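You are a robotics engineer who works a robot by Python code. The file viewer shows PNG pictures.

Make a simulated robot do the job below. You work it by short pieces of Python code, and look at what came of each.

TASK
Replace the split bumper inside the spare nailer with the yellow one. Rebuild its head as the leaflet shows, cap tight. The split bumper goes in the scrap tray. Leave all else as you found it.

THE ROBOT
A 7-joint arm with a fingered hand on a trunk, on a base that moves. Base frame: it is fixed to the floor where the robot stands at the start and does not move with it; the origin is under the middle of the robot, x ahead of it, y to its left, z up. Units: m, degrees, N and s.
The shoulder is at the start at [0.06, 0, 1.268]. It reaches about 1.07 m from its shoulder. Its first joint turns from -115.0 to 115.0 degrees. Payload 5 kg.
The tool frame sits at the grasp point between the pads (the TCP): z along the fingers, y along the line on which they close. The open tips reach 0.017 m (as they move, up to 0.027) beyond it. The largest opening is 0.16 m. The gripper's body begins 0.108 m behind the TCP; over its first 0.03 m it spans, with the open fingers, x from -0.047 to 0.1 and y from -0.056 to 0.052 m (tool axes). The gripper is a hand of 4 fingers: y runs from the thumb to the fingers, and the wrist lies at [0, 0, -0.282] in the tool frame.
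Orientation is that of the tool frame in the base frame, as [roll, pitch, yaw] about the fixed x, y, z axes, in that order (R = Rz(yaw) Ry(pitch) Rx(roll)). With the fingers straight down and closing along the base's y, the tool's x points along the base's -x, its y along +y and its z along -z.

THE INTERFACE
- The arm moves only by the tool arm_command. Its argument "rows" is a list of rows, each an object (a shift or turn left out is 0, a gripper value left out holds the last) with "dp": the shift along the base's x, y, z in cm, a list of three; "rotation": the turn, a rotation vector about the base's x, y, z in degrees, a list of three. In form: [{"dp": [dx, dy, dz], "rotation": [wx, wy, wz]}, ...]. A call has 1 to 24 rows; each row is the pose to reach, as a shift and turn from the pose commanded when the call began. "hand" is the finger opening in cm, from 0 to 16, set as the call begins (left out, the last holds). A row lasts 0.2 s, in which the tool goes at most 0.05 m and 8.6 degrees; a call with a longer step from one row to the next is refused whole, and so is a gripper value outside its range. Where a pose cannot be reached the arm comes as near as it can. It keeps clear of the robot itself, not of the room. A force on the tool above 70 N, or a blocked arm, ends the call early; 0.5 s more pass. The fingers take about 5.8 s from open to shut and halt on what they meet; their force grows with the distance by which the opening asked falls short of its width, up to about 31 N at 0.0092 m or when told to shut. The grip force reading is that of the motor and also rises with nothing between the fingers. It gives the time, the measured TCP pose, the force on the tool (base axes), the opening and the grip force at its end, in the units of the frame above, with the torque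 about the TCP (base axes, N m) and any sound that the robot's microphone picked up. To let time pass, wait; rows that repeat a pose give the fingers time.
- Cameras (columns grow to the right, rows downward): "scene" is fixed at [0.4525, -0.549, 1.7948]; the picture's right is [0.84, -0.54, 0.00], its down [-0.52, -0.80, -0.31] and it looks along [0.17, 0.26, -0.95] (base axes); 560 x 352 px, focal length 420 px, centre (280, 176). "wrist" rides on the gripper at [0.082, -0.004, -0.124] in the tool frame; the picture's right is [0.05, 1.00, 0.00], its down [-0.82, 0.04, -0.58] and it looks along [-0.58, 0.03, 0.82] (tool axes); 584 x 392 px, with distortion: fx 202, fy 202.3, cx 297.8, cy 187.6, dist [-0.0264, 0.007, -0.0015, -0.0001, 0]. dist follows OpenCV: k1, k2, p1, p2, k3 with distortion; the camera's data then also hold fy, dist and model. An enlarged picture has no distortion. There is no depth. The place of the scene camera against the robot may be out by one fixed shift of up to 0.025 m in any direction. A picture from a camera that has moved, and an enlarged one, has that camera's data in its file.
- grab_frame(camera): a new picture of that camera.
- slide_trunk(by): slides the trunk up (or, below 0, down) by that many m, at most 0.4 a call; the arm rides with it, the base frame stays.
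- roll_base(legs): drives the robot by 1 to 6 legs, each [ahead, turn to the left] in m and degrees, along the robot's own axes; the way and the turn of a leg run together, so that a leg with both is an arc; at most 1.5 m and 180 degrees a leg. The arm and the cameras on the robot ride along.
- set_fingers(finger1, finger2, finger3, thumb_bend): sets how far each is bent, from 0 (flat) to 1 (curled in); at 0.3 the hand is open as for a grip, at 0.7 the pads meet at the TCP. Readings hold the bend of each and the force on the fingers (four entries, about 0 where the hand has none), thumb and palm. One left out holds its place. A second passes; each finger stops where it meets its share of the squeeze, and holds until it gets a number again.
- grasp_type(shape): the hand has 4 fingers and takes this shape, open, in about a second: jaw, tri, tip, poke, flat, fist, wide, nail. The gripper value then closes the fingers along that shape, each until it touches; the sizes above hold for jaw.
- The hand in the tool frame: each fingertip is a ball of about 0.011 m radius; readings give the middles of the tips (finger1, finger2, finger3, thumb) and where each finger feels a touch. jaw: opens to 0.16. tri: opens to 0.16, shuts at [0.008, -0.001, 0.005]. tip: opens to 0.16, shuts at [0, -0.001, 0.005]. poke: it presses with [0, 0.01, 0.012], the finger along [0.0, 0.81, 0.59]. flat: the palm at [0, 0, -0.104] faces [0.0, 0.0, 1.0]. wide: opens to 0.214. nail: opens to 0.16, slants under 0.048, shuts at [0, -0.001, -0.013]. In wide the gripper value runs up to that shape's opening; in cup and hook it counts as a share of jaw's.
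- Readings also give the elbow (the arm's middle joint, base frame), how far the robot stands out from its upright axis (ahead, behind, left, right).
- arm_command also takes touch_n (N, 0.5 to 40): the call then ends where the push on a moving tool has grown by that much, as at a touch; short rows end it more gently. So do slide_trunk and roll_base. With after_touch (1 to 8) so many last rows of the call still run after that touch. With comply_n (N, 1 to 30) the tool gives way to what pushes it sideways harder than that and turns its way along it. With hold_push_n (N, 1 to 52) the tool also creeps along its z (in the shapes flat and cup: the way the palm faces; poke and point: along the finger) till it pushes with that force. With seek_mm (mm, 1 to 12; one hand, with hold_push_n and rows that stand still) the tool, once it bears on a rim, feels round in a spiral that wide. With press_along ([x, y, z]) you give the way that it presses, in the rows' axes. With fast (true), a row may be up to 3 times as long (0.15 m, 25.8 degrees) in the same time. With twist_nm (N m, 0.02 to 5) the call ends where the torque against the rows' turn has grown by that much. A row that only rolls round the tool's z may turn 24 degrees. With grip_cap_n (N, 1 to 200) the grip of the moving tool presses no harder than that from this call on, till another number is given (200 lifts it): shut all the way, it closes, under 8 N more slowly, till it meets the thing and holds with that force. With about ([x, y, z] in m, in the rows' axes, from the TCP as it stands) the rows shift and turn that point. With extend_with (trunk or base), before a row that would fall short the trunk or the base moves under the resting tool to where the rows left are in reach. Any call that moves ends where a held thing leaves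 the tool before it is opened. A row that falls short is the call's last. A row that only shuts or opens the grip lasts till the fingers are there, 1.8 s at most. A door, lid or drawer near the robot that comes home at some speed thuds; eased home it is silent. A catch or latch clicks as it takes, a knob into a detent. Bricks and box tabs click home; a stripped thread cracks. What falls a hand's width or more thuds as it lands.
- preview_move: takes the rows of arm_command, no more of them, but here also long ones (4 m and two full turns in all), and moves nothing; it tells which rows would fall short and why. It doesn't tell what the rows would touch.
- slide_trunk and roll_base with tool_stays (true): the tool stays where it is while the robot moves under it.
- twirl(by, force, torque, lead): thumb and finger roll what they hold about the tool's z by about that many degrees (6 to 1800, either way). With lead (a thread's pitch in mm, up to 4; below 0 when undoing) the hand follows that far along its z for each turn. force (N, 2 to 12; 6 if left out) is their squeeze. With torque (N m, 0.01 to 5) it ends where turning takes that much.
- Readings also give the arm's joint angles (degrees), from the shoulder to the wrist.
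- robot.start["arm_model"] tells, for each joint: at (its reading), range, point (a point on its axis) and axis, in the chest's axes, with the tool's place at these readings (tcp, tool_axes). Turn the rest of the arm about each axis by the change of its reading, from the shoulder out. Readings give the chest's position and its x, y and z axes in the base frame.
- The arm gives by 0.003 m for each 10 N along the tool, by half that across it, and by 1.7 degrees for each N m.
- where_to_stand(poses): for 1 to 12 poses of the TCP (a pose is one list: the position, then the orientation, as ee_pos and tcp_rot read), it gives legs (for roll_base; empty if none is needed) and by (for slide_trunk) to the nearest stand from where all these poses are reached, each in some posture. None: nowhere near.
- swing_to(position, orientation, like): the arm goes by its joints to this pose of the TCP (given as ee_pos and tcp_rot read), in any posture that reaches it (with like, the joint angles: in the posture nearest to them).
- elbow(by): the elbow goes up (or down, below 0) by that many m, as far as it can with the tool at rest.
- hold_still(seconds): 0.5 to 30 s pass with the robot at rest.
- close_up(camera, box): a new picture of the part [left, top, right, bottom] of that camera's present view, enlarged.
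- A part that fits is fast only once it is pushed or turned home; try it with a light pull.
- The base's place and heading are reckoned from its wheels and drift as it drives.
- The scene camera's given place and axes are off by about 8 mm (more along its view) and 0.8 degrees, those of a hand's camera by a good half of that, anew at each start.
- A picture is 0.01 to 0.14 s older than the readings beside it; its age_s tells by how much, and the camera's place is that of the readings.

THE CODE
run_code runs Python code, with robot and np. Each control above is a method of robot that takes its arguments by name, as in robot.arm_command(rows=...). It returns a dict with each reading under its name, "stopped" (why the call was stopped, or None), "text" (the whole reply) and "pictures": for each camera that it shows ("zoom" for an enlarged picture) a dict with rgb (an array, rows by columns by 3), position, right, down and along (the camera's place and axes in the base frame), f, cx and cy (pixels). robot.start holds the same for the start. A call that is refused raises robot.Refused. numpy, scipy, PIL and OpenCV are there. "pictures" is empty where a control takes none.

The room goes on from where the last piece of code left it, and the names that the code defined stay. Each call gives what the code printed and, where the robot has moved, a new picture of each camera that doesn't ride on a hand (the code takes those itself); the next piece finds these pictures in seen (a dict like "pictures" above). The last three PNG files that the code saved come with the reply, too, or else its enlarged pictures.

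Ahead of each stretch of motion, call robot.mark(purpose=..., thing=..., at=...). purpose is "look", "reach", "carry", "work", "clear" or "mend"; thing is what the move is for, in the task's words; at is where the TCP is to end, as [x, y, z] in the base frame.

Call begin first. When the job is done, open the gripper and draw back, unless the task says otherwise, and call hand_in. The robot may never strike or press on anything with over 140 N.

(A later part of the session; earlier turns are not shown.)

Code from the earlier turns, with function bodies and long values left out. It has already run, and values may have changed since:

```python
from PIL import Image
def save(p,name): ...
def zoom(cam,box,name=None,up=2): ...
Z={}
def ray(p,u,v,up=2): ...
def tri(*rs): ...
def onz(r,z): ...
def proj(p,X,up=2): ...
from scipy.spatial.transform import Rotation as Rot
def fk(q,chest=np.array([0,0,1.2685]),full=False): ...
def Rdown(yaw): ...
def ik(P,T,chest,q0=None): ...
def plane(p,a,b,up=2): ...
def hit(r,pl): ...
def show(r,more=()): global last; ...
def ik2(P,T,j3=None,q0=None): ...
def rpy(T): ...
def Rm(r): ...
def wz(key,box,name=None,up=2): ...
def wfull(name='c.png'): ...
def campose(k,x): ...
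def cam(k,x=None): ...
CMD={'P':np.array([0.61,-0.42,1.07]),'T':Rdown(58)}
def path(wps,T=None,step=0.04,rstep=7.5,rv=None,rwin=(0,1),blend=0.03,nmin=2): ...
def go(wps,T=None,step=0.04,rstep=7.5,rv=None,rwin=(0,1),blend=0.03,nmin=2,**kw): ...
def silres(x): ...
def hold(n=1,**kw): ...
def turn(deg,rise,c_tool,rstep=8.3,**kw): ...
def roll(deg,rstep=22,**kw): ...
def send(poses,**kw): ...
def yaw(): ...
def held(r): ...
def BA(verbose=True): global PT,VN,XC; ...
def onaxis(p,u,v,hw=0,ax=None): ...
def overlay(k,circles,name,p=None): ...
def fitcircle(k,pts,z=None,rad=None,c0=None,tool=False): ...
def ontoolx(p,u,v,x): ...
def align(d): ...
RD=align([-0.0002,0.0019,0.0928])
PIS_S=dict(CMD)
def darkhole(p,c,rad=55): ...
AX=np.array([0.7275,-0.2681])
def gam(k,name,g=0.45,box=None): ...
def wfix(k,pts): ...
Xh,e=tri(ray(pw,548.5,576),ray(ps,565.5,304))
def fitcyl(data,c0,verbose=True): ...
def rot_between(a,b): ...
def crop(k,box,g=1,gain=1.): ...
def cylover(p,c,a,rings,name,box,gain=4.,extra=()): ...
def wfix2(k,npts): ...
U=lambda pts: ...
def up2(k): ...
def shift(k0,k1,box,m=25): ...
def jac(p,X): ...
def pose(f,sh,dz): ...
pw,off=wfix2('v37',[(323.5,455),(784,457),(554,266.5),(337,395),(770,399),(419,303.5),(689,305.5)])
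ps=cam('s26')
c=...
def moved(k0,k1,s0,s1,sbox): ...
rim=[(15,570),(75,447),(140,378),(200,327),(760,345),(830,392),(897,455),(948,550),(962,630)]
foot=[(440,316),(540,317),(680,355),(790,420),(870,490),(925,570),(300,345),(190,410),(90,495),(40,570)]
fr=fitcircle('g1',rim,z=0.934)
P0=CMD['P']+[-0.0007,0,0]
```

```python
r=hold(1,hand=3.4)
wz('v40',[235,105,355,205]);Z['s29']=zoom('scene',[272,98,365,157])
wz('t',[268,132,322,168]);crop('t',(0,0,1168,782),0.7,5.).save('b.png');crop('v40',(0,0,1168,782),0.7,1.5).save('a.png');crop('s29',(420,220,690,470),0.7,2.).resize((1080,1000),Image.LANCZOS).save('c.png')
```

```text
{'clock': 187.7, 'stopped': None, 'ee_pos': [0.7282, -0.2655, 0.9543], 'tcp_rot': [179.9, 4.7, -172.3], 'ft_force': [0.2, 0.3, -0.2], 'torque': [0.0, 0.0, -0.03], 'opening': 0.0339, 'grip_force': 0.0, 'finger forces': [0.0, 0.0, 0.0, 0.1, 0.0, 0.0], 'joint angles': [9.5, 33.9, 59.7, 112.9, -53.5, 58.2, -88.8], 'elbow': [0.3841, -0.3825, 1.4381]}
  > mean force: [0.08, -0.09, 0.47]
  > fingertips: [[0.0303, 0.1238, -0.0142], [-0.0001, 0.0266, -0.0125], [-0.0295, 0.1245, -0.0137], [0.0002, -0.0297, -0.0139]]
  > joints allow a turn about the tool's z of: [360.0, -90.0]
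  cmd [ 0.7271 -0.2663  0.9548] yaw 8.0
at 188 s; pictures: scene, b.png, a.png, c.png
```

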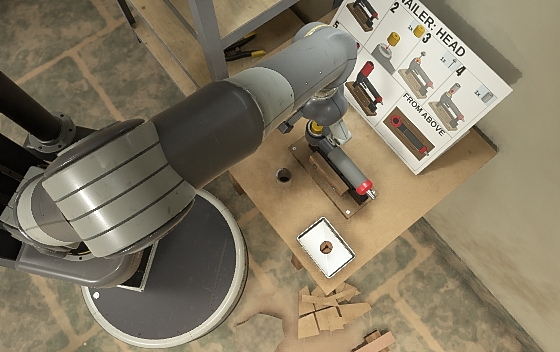

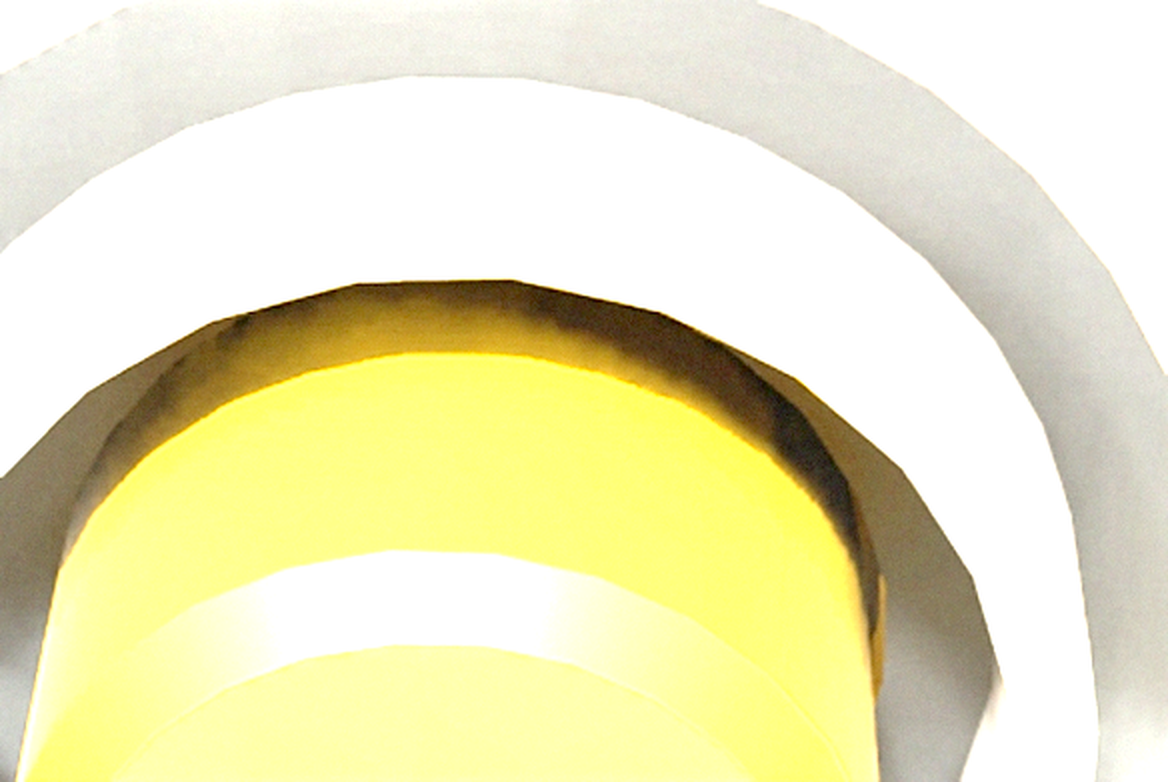

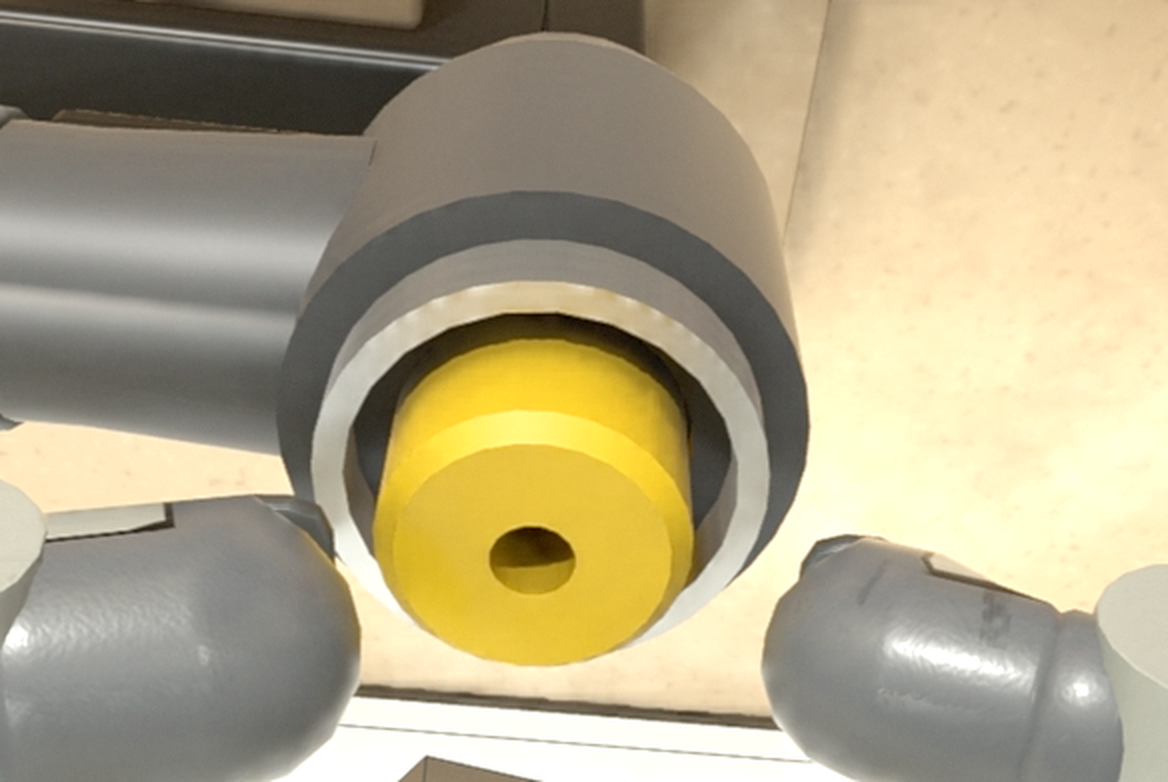

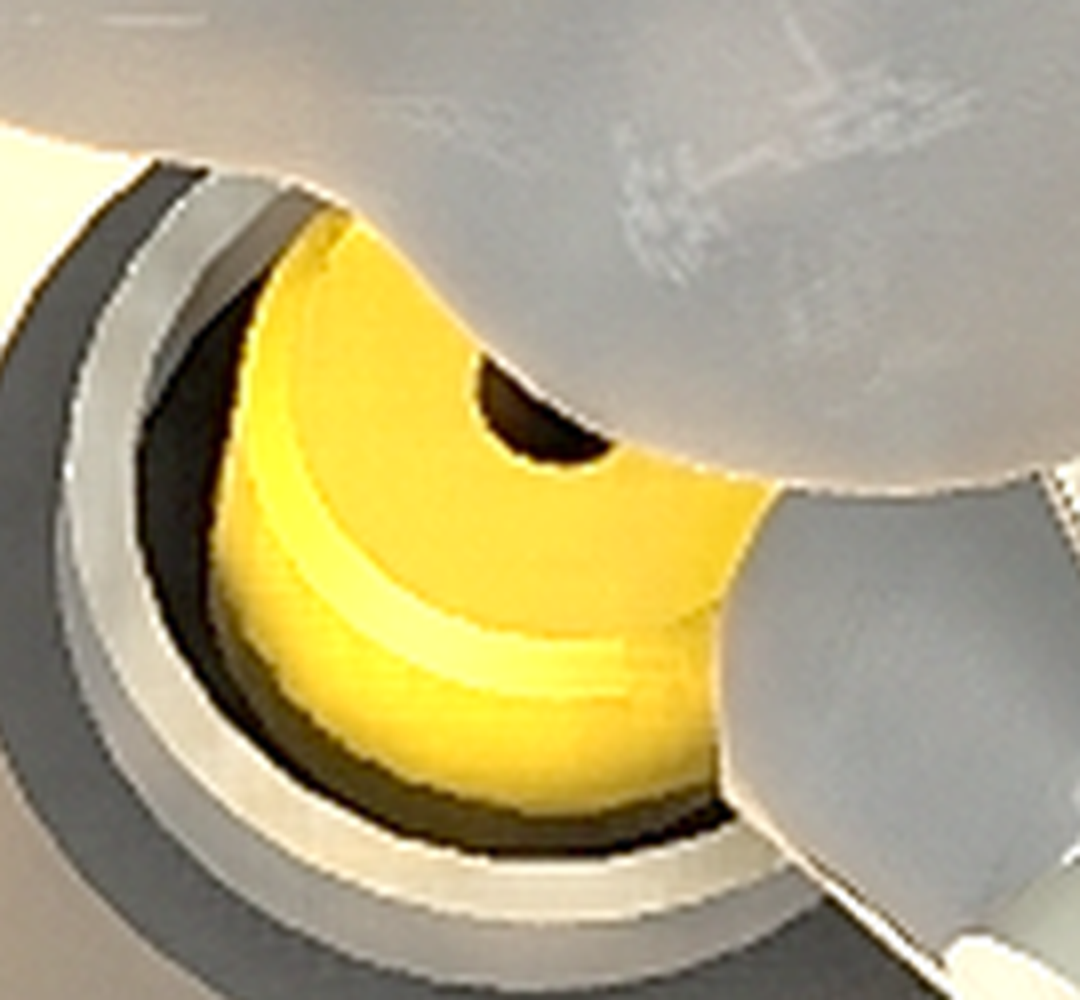

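```python
pw,off=wfix2('v40',[(310,468),(770,470),(540,280),(323.5,408),(756,412),(405,317),(675,319)]);ps=cam('s29')
c,a=fitcyl([(pw,0,0,[(532,559.5)]),(ps,0,0.0038,U([(476,385),(500,440),(568,466)])),(pw,0,0.0127,[(535,444),(393,555),(671,559),(532,665)]),(pw,0.002,0.0146,[(537,410),(373,540),(694,545)]),(ps,0.002,0.0144,U([(570,698),(322,580)])),(ps,0,0.0125,U([(570,637),(290,385)]))],Xh)
print('bottom',c+a*0.024,'AX',AX,'scene hole',proj(ps,c),'old was (559.5,317)')
```

```text
off [-0.0009  0.0002  0.0001] rms 0.00011
ref [ 0.7273 -0.2685  0.9538] axis [-0.002 -0.053 -0.999] rms mm 0.2
bottom [ 0.72721635 -0.26978151  0.92980018] AX [ 0.7275 -0.2681] scene hole [560.54475961 318.11927752] old was (559.5,317)
at 188 s; pictures: none, as the robot has not moved
```

```python
robot.mark(purpose='reach',thing='piston with driver rod',at=PIS_S['P'].tolist())
x,y,z=PIS_S['P'];p0=CMD['P']
r=go([[p0[0],p0[1],0.99],[x,y,0.975],[x,y,0.905]],PIS_S['T'],step=0.03,rwin=(0.08,0.7),blend=0.03,hand=3.8)
Z['s30']=zoom('scene',[272,98,365,157],'c.png')
r=go([[x,y,z]],step=0.005,touch_n=3)
wz('v41',[235,115,355,225],'a.png');print(shift('pisdown','v41',(440,300,680,610),40))
```

```text
{'clock': 192.0, 'stopped': None, 'ee_pos': [0.7764, -0.0422, 0.9051], 'tcp_rot': [-178.8, 0.5, -92.1], 'ft_force': [-0.6, 0.6, 0.8], 'torque': [0.04, 0.0, 0.0], 'opening': 0.0363, 'grip_force': 0.0, 'finger forces': [0.0, 0.0, 0.0, 0.1, 0.0, 0.1], 'joint angles': [-20.7, 52.7, 60.5, 97.2, -72.0, 72.0, -144.6], 'elbow': [0.5299, -0.3104, 1.3487]}
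  > fingertips: [[0.0298, 0.1246, -0.0146], [0.0, 0.029, -0.0121], [-0.03, 0.1236, -0.0151], [0.0007, -0.0322, -0.0137]]
  > joints allow a turn about the tool's z of: [360.0, -30.0]
  cmd [ 0.7758 -0.0437  0.905 ] yaw 88.0
{'clock': 193.5, 'stopped': None, 'ee_pos': [0.7773, -0.0427, 0.8828], 'tcp_rot': [-178.8, 0.6, -92.2], 'ft_force': [-0.1, 0.0, -0.1], 'torque': [-0.02, -0.01, 0.0], 'opening': 0.0363, 'grip_force': 0.2, 'finger forces': [0.0, 0.0, 0.0, 0.0, 0.0, 0.1], 'joint angles': [-21.4, 54.4, 59.0, 97.4, -72.9, 69.9, -143.1], 'elbow': [0.5353, -0.3129, 1.3391]}
  > fingertips: [[0.0298, 0.1246, -0.0146], [0.0, 0.029, -0.0121], [-0.03, 0.1236, -0.0151], [0.0007, -0.0322, -0.0137]]
  > joints allow a turn about the tool's z of: [360.0, -30.0]
  cmd [ 0.7758 -0.0437  0.8843] yaw 88.0
[ 4.06726602 -3.92146639]
at 194 s; pictures: scene, c.png, a.png
```

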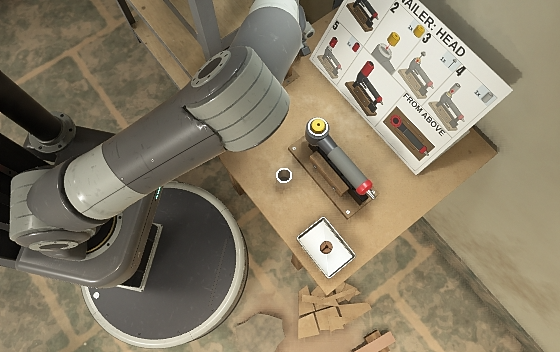

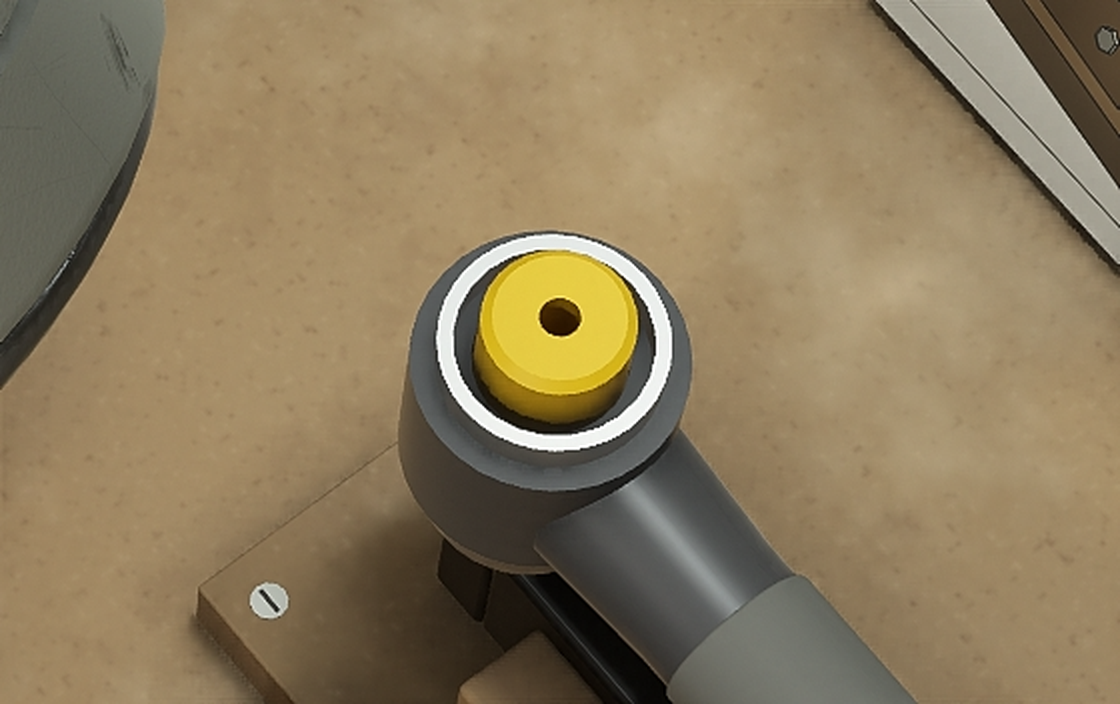

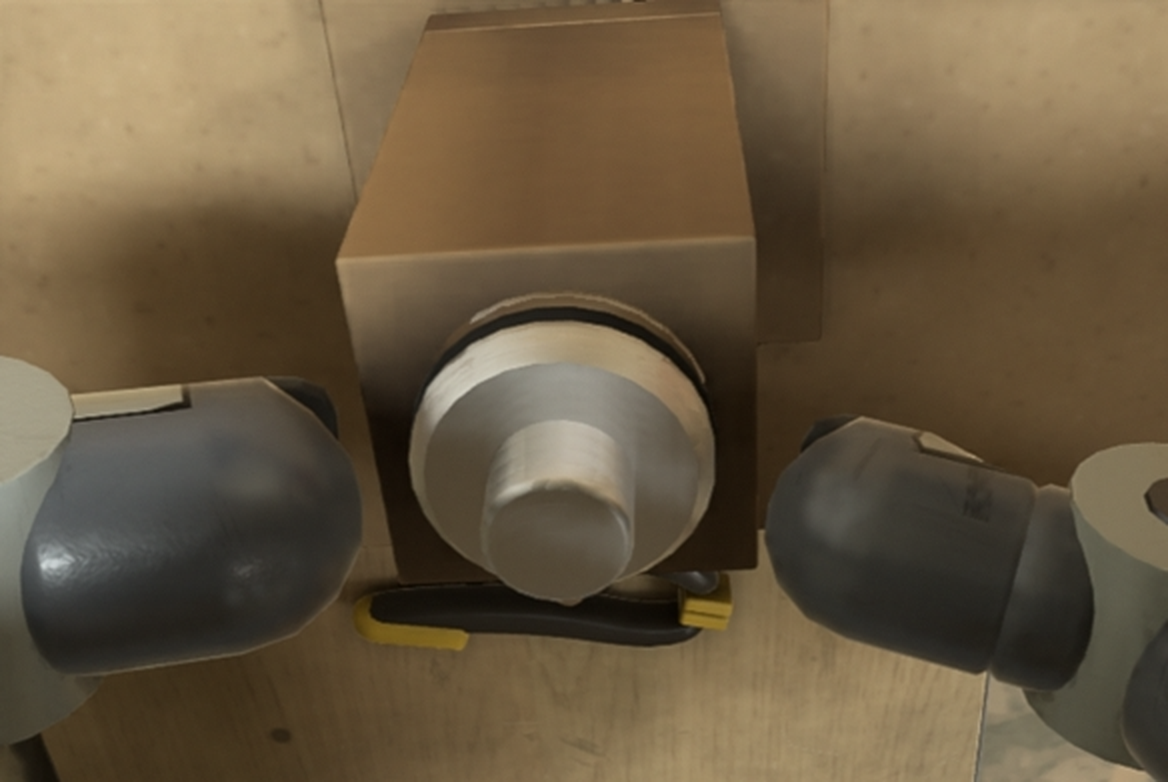

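```python
r=hold(2,hand=0,grip_cap_n=7.5)
robot.mark(purpose='carry',thing='piston with driver rod',at=[*AX,0.96])
r=go([CMD['P']+[0,0,0.055]],step=0.008,nmin=8)
wz('v42',[235,105,355,205],'a.png');print(shift('v15','v42',(430,420,690,740),40))
```

```text
{'clock': 195.4, 'stopped': None, 'ee_pos': [0.7767, -0.0435, 0.8849], 'tcp_rot': [-178.8, 0.6, -92.2], 'ft_force': [0.6, 0.9, 0.9], 'torque': [-0.02, -0.01, 0.0], 'opening': 0.0195, 'grip_force': 7.6, 'finger forces': [0.0, 6.5, 0.1, 0.0, 7.1, 0.1], 'joint angles': [-21.3, 54.3, 59.1, 97.4, -72.9, 69.9, -143.1], 'elbow': [0.5353, -0.3129, 1.3391]}
  > mean force: [0.11, -0.23, 0.33]
  > fingertips: [[0.0306, 0.1065, -0.0011], [-0.0005, 0.0196, -0.0115], [-0.0296, 0.1051, 0.0], [0.0002, -0.0248, -0.0139]]
  > touch: [-, [-0.0009, 0.0131, -0.002], -, [0.0008, -0.0157, -0.0023]]
  > joints allow a turn about the tool's z of: [360.0, -30.0]
  cmd [ 0.7758 -0.0437  0.8843] yaw 88.0
{'clock': 197.6, 'stopped': None, 'ee_pos': [0.7782, -0.044, 0.9385], 'tcp_rot': [-178.8, 0.6, -92.2], 'ft_force': [0.2, -0.3, -0.2], 'torque': [-0.02, 0.0, 0.0], 'opening': 0.0192, 'grip_force': 7.8, 'finger forces': [0.0, 6.7, 0.0, 0.1, 6.7, 0.0], 'joint angles': [-19.9, 49.6, 61.8, 96.1, -69.5, 74.9, -147.8], 'elbow': [0.5122, -0.3121, 1.3668]}
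  > fingertips: [[0.0303, 0.0954, 0.005], [-0.0005, 0.0196, -0.0115], [-0.0297, 0.0947, 0.0045], [0.0002, -0.0248, -0.0139]]
  > touch: [-, [0.0005, 0.0131, -0.0018], -, [0.0012, -0.0161, -0.0014]]
  > joints allow a turn about the tool's z of: [360.0, -20.0]
  cmd [ 0.7758 -0.0437  0.9393] yaw 88.0
[-8.94050035 -6.58568785]
at 198 s; pictures: scene, a.png
```

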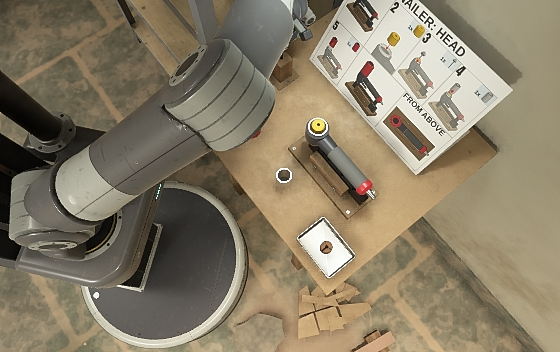

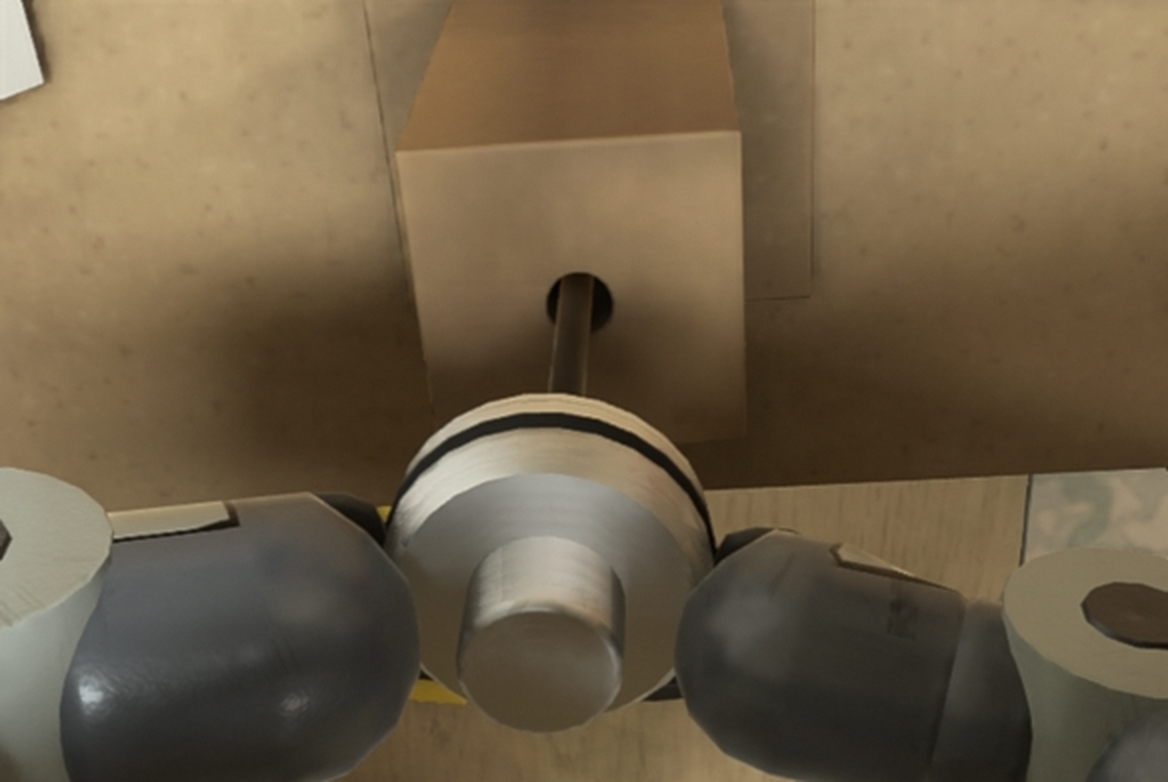

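```python
T=Rdown(0)@RD;Pt=np.r_[AX,0.960]-T@np.array([0,0.001,0.079])+[-0.0007,0,0]
r=go([[x,y,1.058],[Pt[0],Pt[1],1.058],Pt],T,step=0.025,rwin=(0.15,0.85),blend=0.05)
wz('v43',[235,105,355,205],'a.png');Z['s31']=zoom('scene',[272,90,365,149],'c.png')
```

```text
{'clock': 201.9, 'stopped': None, 'ee_pos': [0.7284, -0.2676, 1.0401], 'tcp_rot': [-179.1, 0.9, 179.7], 'ft_force': [-0.4, -0.3, -0.3], 'torque': [-0.04, -0.02, -0.01], 'opening': 0.0192, 'grip_force': 7.2, 'finger forces': [0.1, 6.7, 0.0, 0.0, 6.7, 0.0], 'joint angles': [8.1, 26.6, 59.5, 104.7, -47.6, 74.1, -94.3], 'elbow': [0.3659, -0.3457, 1.463]}
  > fingertips: [[0.0303, 0.0954, 0.005], [-0.0005, 0.0196, -0.0115], [-0.0297, 0.0947, 0.0045], [0.0002, -0.0248, -0.0139]]
  > touch: [-, [-0.0002, 0.0127, -0.0026], -, [0.001, -0.0155, -0.0013]]
  > joints allow a turn about the tool's z of: [280.0, -90.0]
  cmd [ 0.727  -0.2675  1.039 ] yaw 360.0
at 202 s; pictures: scene, a.png, c.png
```

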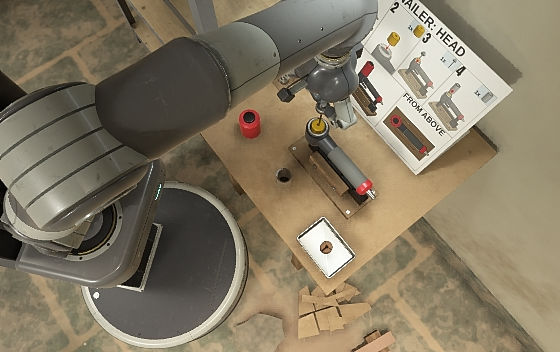

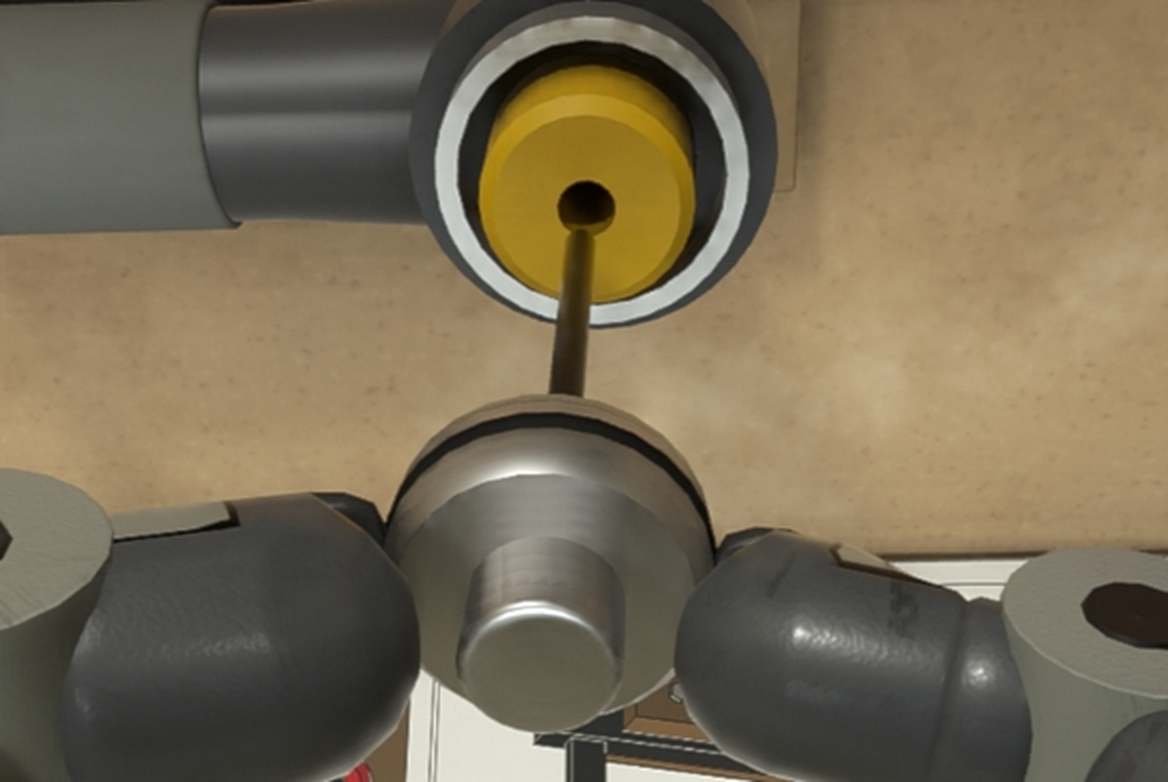

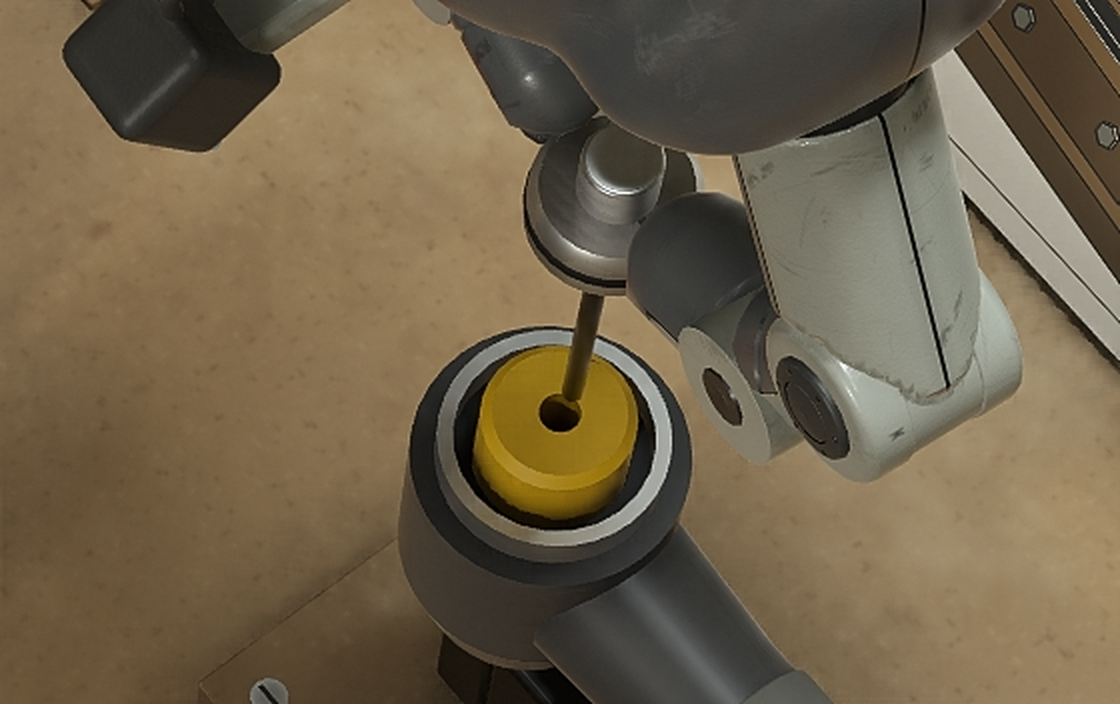

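```python
pw,off=wfix2('v43',[(433,170),(750,172),(591,15),(592,324),(479,61),(704,62),(480,281),(703,282)]);ps=cam('s31')
res={}
for n,a_,b_ in [('tip',(580,241),(573,393)),('knob',(541,666),(622,158)),('hole',(586.5,208),(560.5,412.5))]:
    X,e=tri(ray(pw,*a_),ray(ps,*b_));res[n]=X;print(n,X,e,((X[:2]-AX)*1000).round(1))
print(res['tip']-res['knob'])
zt=res['knob'][2]-0.0928;print(onz(ray(pw,580,241),zt),onz(ray(ps,573,393),zt))
```

```text
off [-0.0005 -0.0007  0.0001] rms 0.00012
tip [ 0.7287 -0.269   0.9619] [0.0002, 0.0002] [ 1.2 -0.9]
knob [ 0.7281 -0.2693  1.0544] [0.0002, 0.0002] [ 0.6 -1.2]
hole [ 0.7271 -0.2685  0.9542] [0.0001, 0.0001] [-0.4 -0.4]
[ 0.0006  0.0003 -0.0925]
[ 0.7286 -0.269   0.9616] [ 0.7289 -0.2689  0.9616]
at 202 s; pictures: none, as the robot has not moved
```

```python
r=go([CMD['P']+[-0.0012,0.0004,-0.0068]],step=0.003,nmin=3)
wz('v44',[235,105,355,205],'a.png');Z['s32']=zoom('scene',[272,90,365,149],'c.png')
dw=shift('v43','v44',(430,40,750,170),30);ds=shift('s31','s32',(530,170,625,290),30)
Jw=-jac(pw,np.r_[AX+[-0.012,0],0.946]);Js=jac(ps,res['knob']-[0,0,0.012])
d=np.linalg.lstsq(np.r_[Jw,Js],np.r_[dw,ds],rcond=None)[0];print('moved',d.round(2),'tip off',((res['tip']-np.r_[AX,0.954])*1000+d).round(2))
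```

```text
{'clock': 203.1, 'stopped': None, 'ee_pos': [0.7283, -0.2673, 1.0321], 'tcp_rot': [-179.1, 0.9, 179.7], 'ft_force': [0.2, -0.5, 0.3], 'torque': [0.03, 0.02, 0.01], 'opening': 0.0192, 'grip_force': 7.8, 'finger forces': [0.0, 6.7, 0.1, 0.0, 6.6, 0.0], 'joint angles': [7.8, 26.9, 59.2, 105.4, -47.7, 73.0, -93.3], 'elbow': [0.3675, -0.3447, 1.4645]}
  > fingertips: [[0.0303, 0.0954, 0.005], [-0.0005, 0.0196, -0.0115], [-0.0297, 0.0947, 0.0045], [0.0002, -0.0248, -0.0139]]
  > touch: [-, [0.0002, 0.0125, -0.0016], -, [0.0013, -0.0171, -0.0008]]
  > joints allow a turn about the tool's z of: [280.0, -90.0]
  cmd [ 0.7258 -0.2671  1.0322] yaw 360.0
moved [-0.77  0.95 -7.12] tip off [0.43 0.05 0.78]
at 203 s; pictures: scene, a.png, c.png
```

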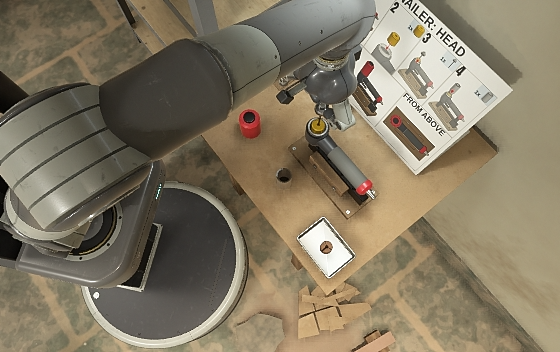

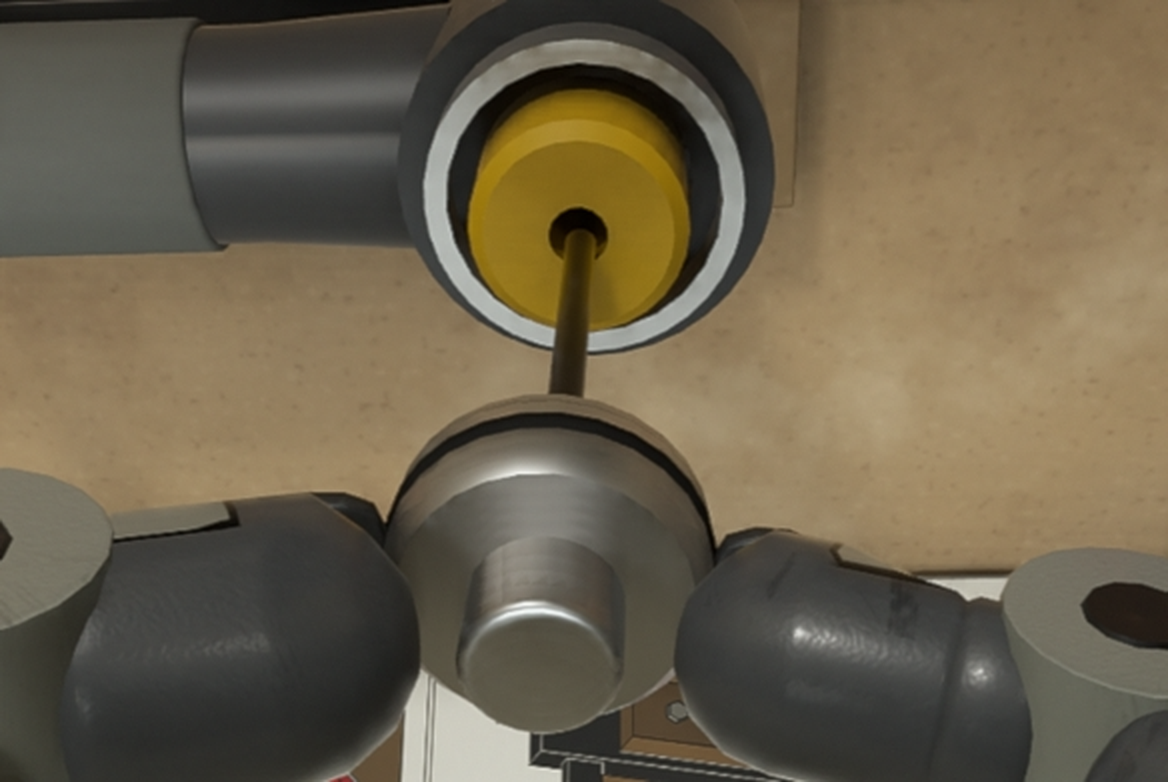

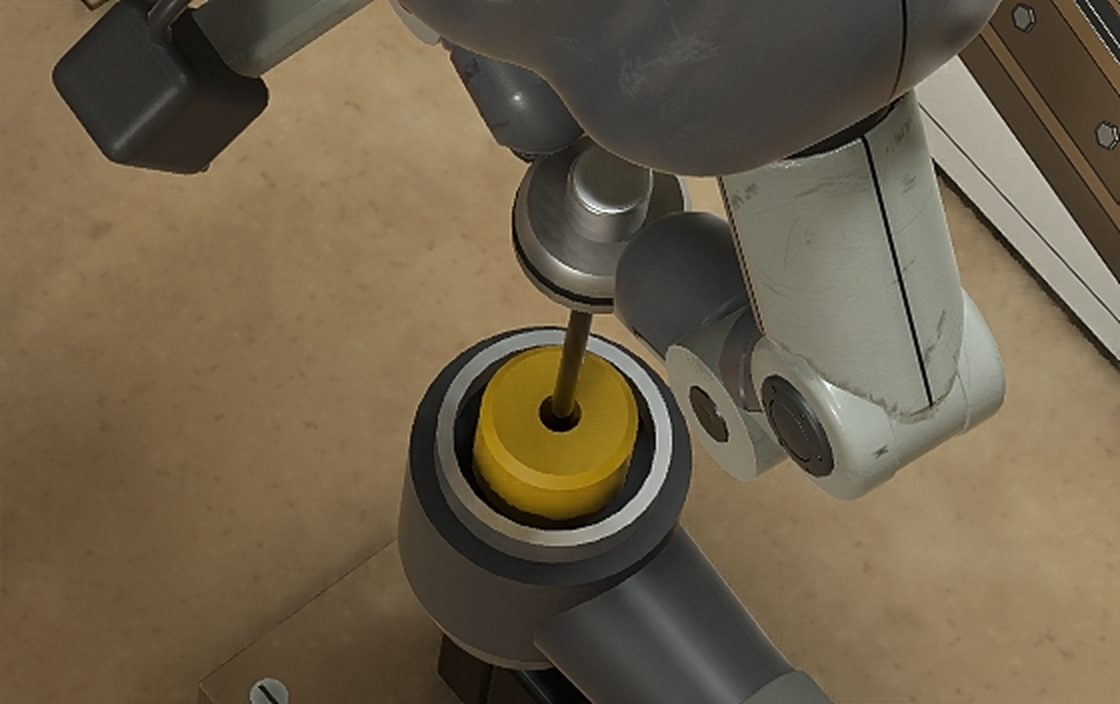

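```python
x,y=CMD['P'][:2]+[-0.0004,0]
zs=[1.029,1.024,1.019,1.014,1.011,1.009,1.007,1.005,1.003,1.000,0.995,0.990,0.985,0.980,0.975,0.970,0.966,0.9635,0.9615,0.9595,0.9575,0.9555]
r=send([(np.array([x,y,z]),CMD['T']) for z in zs],touch_n=3)
wz('v45',[235,115,355,225],'a.png');Z['s33']=zoom('scene',[272,98,365,157],'c.png')
```

```text
{'clock': 208.0, 'stopped': "stopped in row 22: the force on the tool changed by as much as was asked; the commanded pose now lies on the row's line, as far along as the tool got", 'ee_pos': [0.7268, -0.2675, 0.9598], 'tcp_rot': [-179.1, 0.9, 179.8], 'ft_force': [0.0, 0.4, 0.6], 'torque': [0.0, 0.01, 0.0], 'opening': 0.0194, 'grip_force': 7.2, 'finger forces': [0.0, 7.2, 0.0, 0.0, 7.4, 0.1], 'joint angles': [4.6, 33.1, 55.5, 109.6, -52.3, 63.9, -84.6], 'elbow': [0.3952, -0.3682, 1.4409]}
  > fingertips: [[0.0303, 0.0954, 0.005], [-0.0001, 0.0208, -0.0118], [-0.0297, 0.0947, 0.0045], [0.0002, -0.0248, -0.0139]]
  > touch: [-, [-0.0005, 0.0126, -0.0017], -, [0.0004, -0.0172, -0.0023]]
  > joints allow a turn about the tool's z of: [360.0, -90.0]
  cmd [ 0.7254 -0.2671  0.9598] yaw 360.0
at 208 s; pictures: scene, a.png, c.png
```

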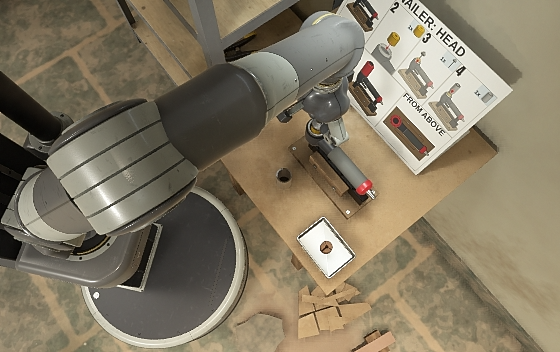

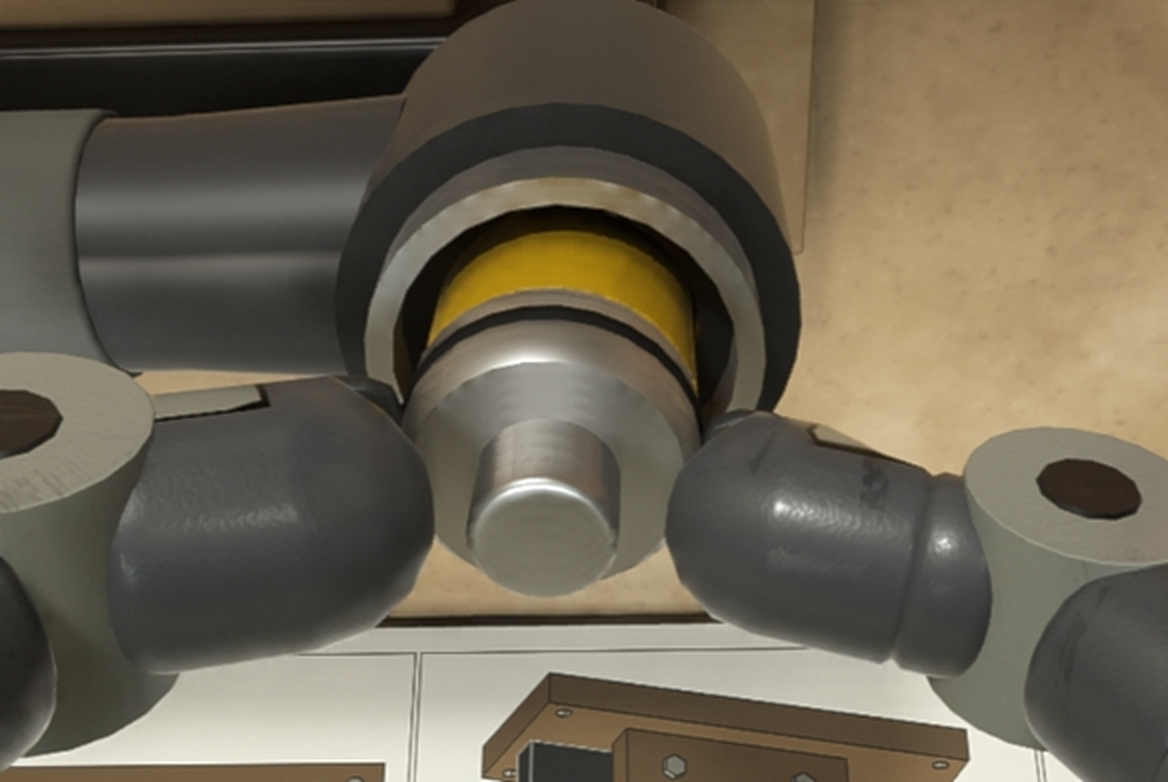

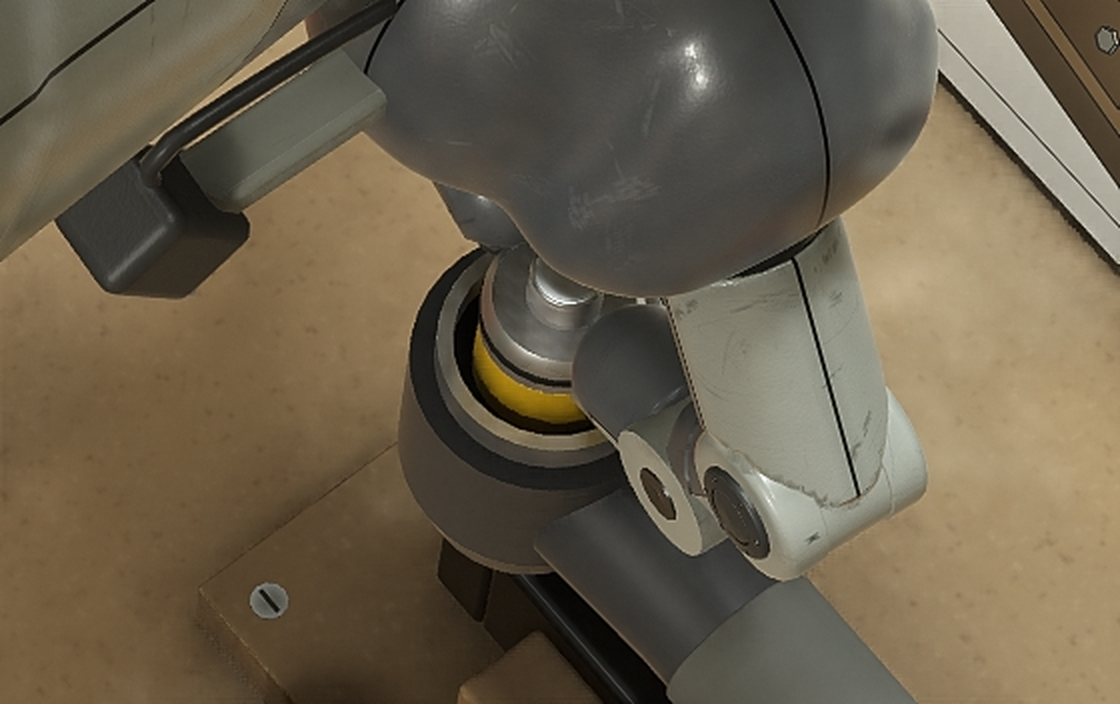

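```python
robot.mark(purpose='clear',thing='piston with driver rod',at=[x,y,1.0])
r=hold(1,hand=3.8)
robot.mark(purpose='reach',thing='sleeve (cylinder) of the nailer head',at=[0.618,-0.30,0.847])
r=go([[x,y,1.005],[0.618,-0.30,1.0],[0.618,-0.30,0.93]],Rdown(0),step=0.035,blend=0.035,rwin=(0.15,1),grip_cap_n=30)
Z['s34']=zoom('scene',[272,98,365,157],'c.png')
r=robot.grasp_type(shape='jaw');show(r)
r=go([[0.618,-0.3003,0.847]],step=0.009,hand=4.8,nmin=12)
wz('v46',[235,110,355,215],'a.png');print(shift('slvdown','v46',(380,370,780,715),40))
```

```text
{'clock': 209.4, 'stopped': None, 'ee_pos': [0.7265, -0.2661, 0.9591], 'tcp_rot': [-179.1, 0.9, 179.8], 'ft_force': [-0.1, 0.3, -0.2], 'torque': [-0.01, -0.05, 0.0], 'opening': 0.0371, 'grip_force': 0.0, 'finger forces': [0.0, 0.0, 0.0, 0.0, 0.1, 0.1], 'joint angles': [4.7, 33.0, 55.5, 109.8, -52.2, 63.8, -84.5], 'elbow': [0.398, -0.3662, 1.4397]}
  > mean force: [0.15, 0.05, 0.01]
  > fingertips: [[0.0298, 0.1226, -0.0137], [0.0, 0.0288, -0.0112], [-0.0302, 0.1247, -0.0148], [-0.0007, -0.0322, -0.0133]]
  > joints allow a turn about the tool's z of: [360.0, -90.0]
  cmd [ 0.7254 -0.2671  0.9598] yaw 360.0
{'clock': 211.6, 'stopped': None, 'ee_pos': [0.6171, -0.2984, 0.9307], 'tcp_rot': [179.7, 1.1, 179.8], 'ft_force': [-0.1, -0.5, -0.2], 'torque': [0.0, -0.02, 0.04], 'opening': 0.037, 'grip_force': 0.0, 'finger forces': [0.0, 0.0, 0.0, 0.0, 0.0, 0.0], 'joint angles': [21.0, 23.4, 59.9, 128.7, -42.9, 49.0, -88.0], 'elbow': [0.3254, -0.3565, 1.4783]}
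  > fingertips: [[0.0305, 0.1244, -0.0142], [0.0, 0.0288, -0.0112], [-0.0302, 0.1247, -0.0148], [-0.0007, -0.0322, -0.0133]]
  > joints allow a turn about the tool's z of: [290.0, -100.0]
  cmd [ 0.618 -0.3    0.93 ] yaw 0.0
{'clock': 212.5, 'stopped': None, 'ee_pos': [0.6176, -0.2986, 0.9309], 'tcp_rot': [179.7, 0.9, 179.7], 'ft_force': [-0.2, -0.8, 0.6], 'torque': [-0.02, 0.01, 0.0], 'opening': 0.1596, 'grip_force': 0.3, 'finger forces': [0.0, 0.0, 0.0, 0.0, 0.0, 0.0], 'joint angles': [21.0, 23.4, 60.0, 128.7, -42.9, 49.1, -88.1], 'elbow': [0.3254, -0.3565, 1.4783]}
{'clock': 215.2, 'stopped': None, 'ee_pos': [0.6195, -0.2992, 0.8476], 'tcp_rot': [179.6, 1.0, 179.8], 'ft_force': [0.5, -0.3, 0.6], 'torque': [0.03, 0.02, 0.0], 'opening': 0.0485, 'grip_force': 0.0, 'finger forces': [0.0, 0.1, 0.1, 0.0, 0.0, 0.0], 'joint angles': [9.6, 33.3, 47.0, 130.1, -55.5, 38.7, -72.6], 'elbow': [0.3806, -0.3888, 1.436]}
  > fingertips: [[0.0299, 0.0342, 0.0062], [0.0001, 0.0338, 0.0061], [-0.0301, 0.0347, 0.0062], [-0.0003, -0.0377, 0.0042]]
  > joints allow a turn about the tool's z of: [360.0, -110.0]
  cmd [ 0.618  -0.3003  0.847 ] yaw 0.0
[-9.1901557   7.16772448]
at 215 s; pictures: scene, c.png, a.png
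```

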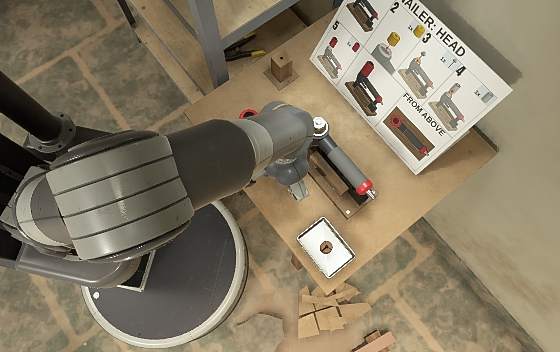

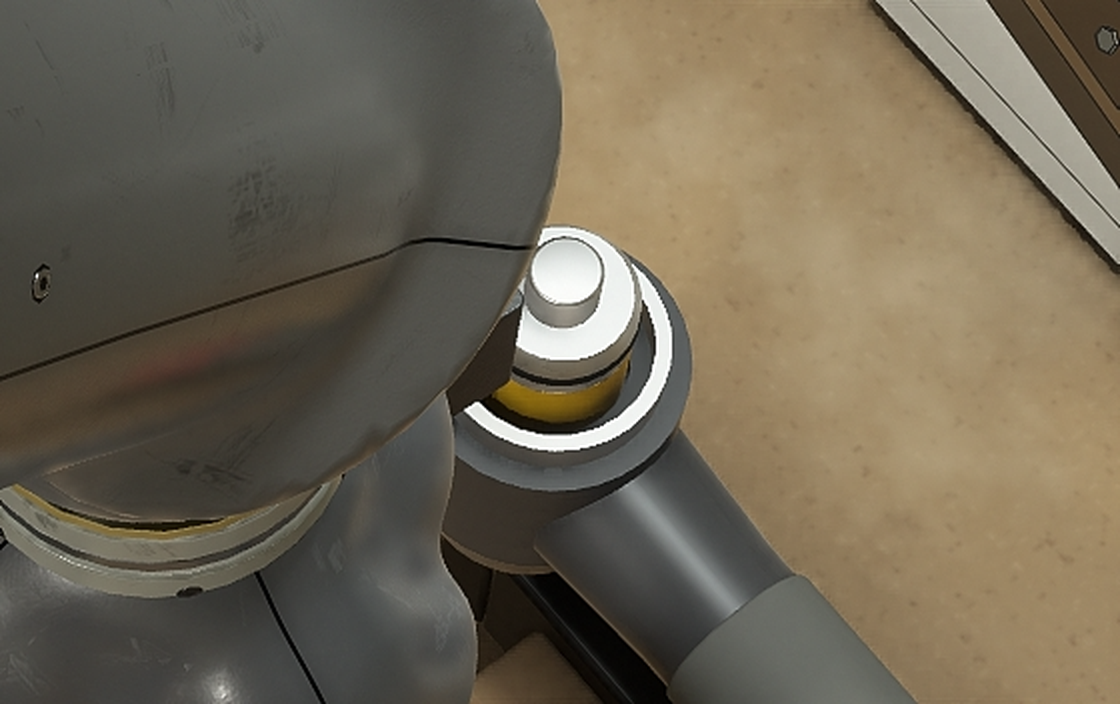

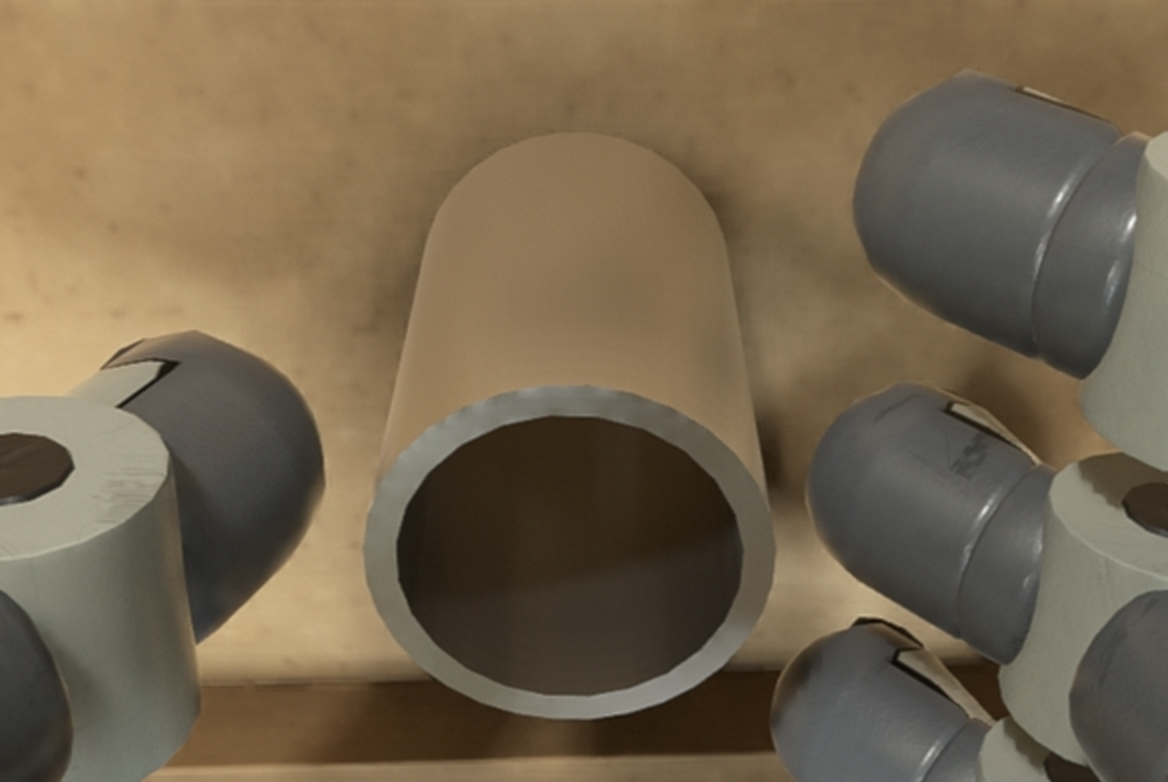

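```python
CMD['T']=Rot.from_euler('xyz',[179.58,0.97,179.85],degrees=True).as_matrix()
r=send([(CMD['P'].copy(),Rdown(0))]*2,hand=4.2)
r=hold(4,hand=2.4,grip_cap_n=7.5)
wz('v47',[235,110,355,215],'a.png');
```

```text
{'clock': 216.1, 'stopped': None, 'ee_pos': [0.6188, -0.2984, 0.8458], 'tcp_rot': [-179.9, 0.0, 179.8], 'ft_force': [1.3, 0.5, -0.6], 'torque': [0.0, -0.01, 0.02], 'opening': 0.0412, 'grip_force': 0.1, 'finger forces': [0.1, 0.0, 0.1, 0.0, 0.1, 0.1], 'joint angles': [8.5, 33.5, 46.6, 129.5, -55.8, 40.3, -72.7], 'elbow': [0.3879, -0.3863, 1.4346]}
  > fingertips: [[0.0298, 0.0318, 0.006], [0.0001, 0.0314, 0.0063], [-0.0298, 0.0319, 0.0061], [-0.0004, -0.0316, 0.0026]]
  > joints allow a turn about the tool's z of: [360.0, -110.0]
  cmd [ 0.618  -0.3003  0.847 ] yaw 0.0
{'clock': 217.6, 'stopped': None, 'ee_pos': [0.6188, -0.2986, 0.8459], 'tcp_rot': [-179.9, 0.0, 179.8], 'ft_force': [0.9, -1.0, -0.3], 'torque': [-0.04, 0.0, 0.0], 'opening': 0.0292, 'grip_force': 7.6, 'finger forces': [0.0, 5.3, 0.0, 0.1, 5.5, 0.0], 'joint angles': [8.6, 33.5, 46.6, 129.5, -55.8, 40.3, -72.7], 'elbow': [0.3878, -0.3847, 1.4369]}
  > mean force: [-0.01, -0.08, 0.18]
  > fingertips: [[0.0306, 0.0218, 0.0044], [-0.0001, 0.028, 0.0079], [-0.0303, 0.0214, 0.0049], [0.0, -0.0257, 0.0036]]
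  > touch: [-, [0.0013, 0.0204, 0.0073], -, [-0.001, -0.0156, 0.0033]]
  > joints allow a turn about the tool's z of: [360.0, -110.0]
  cmd [ 0.618  -0.3003  0.847 ] yaw 0.0
at 218 s; pictures: scene, a.png
```

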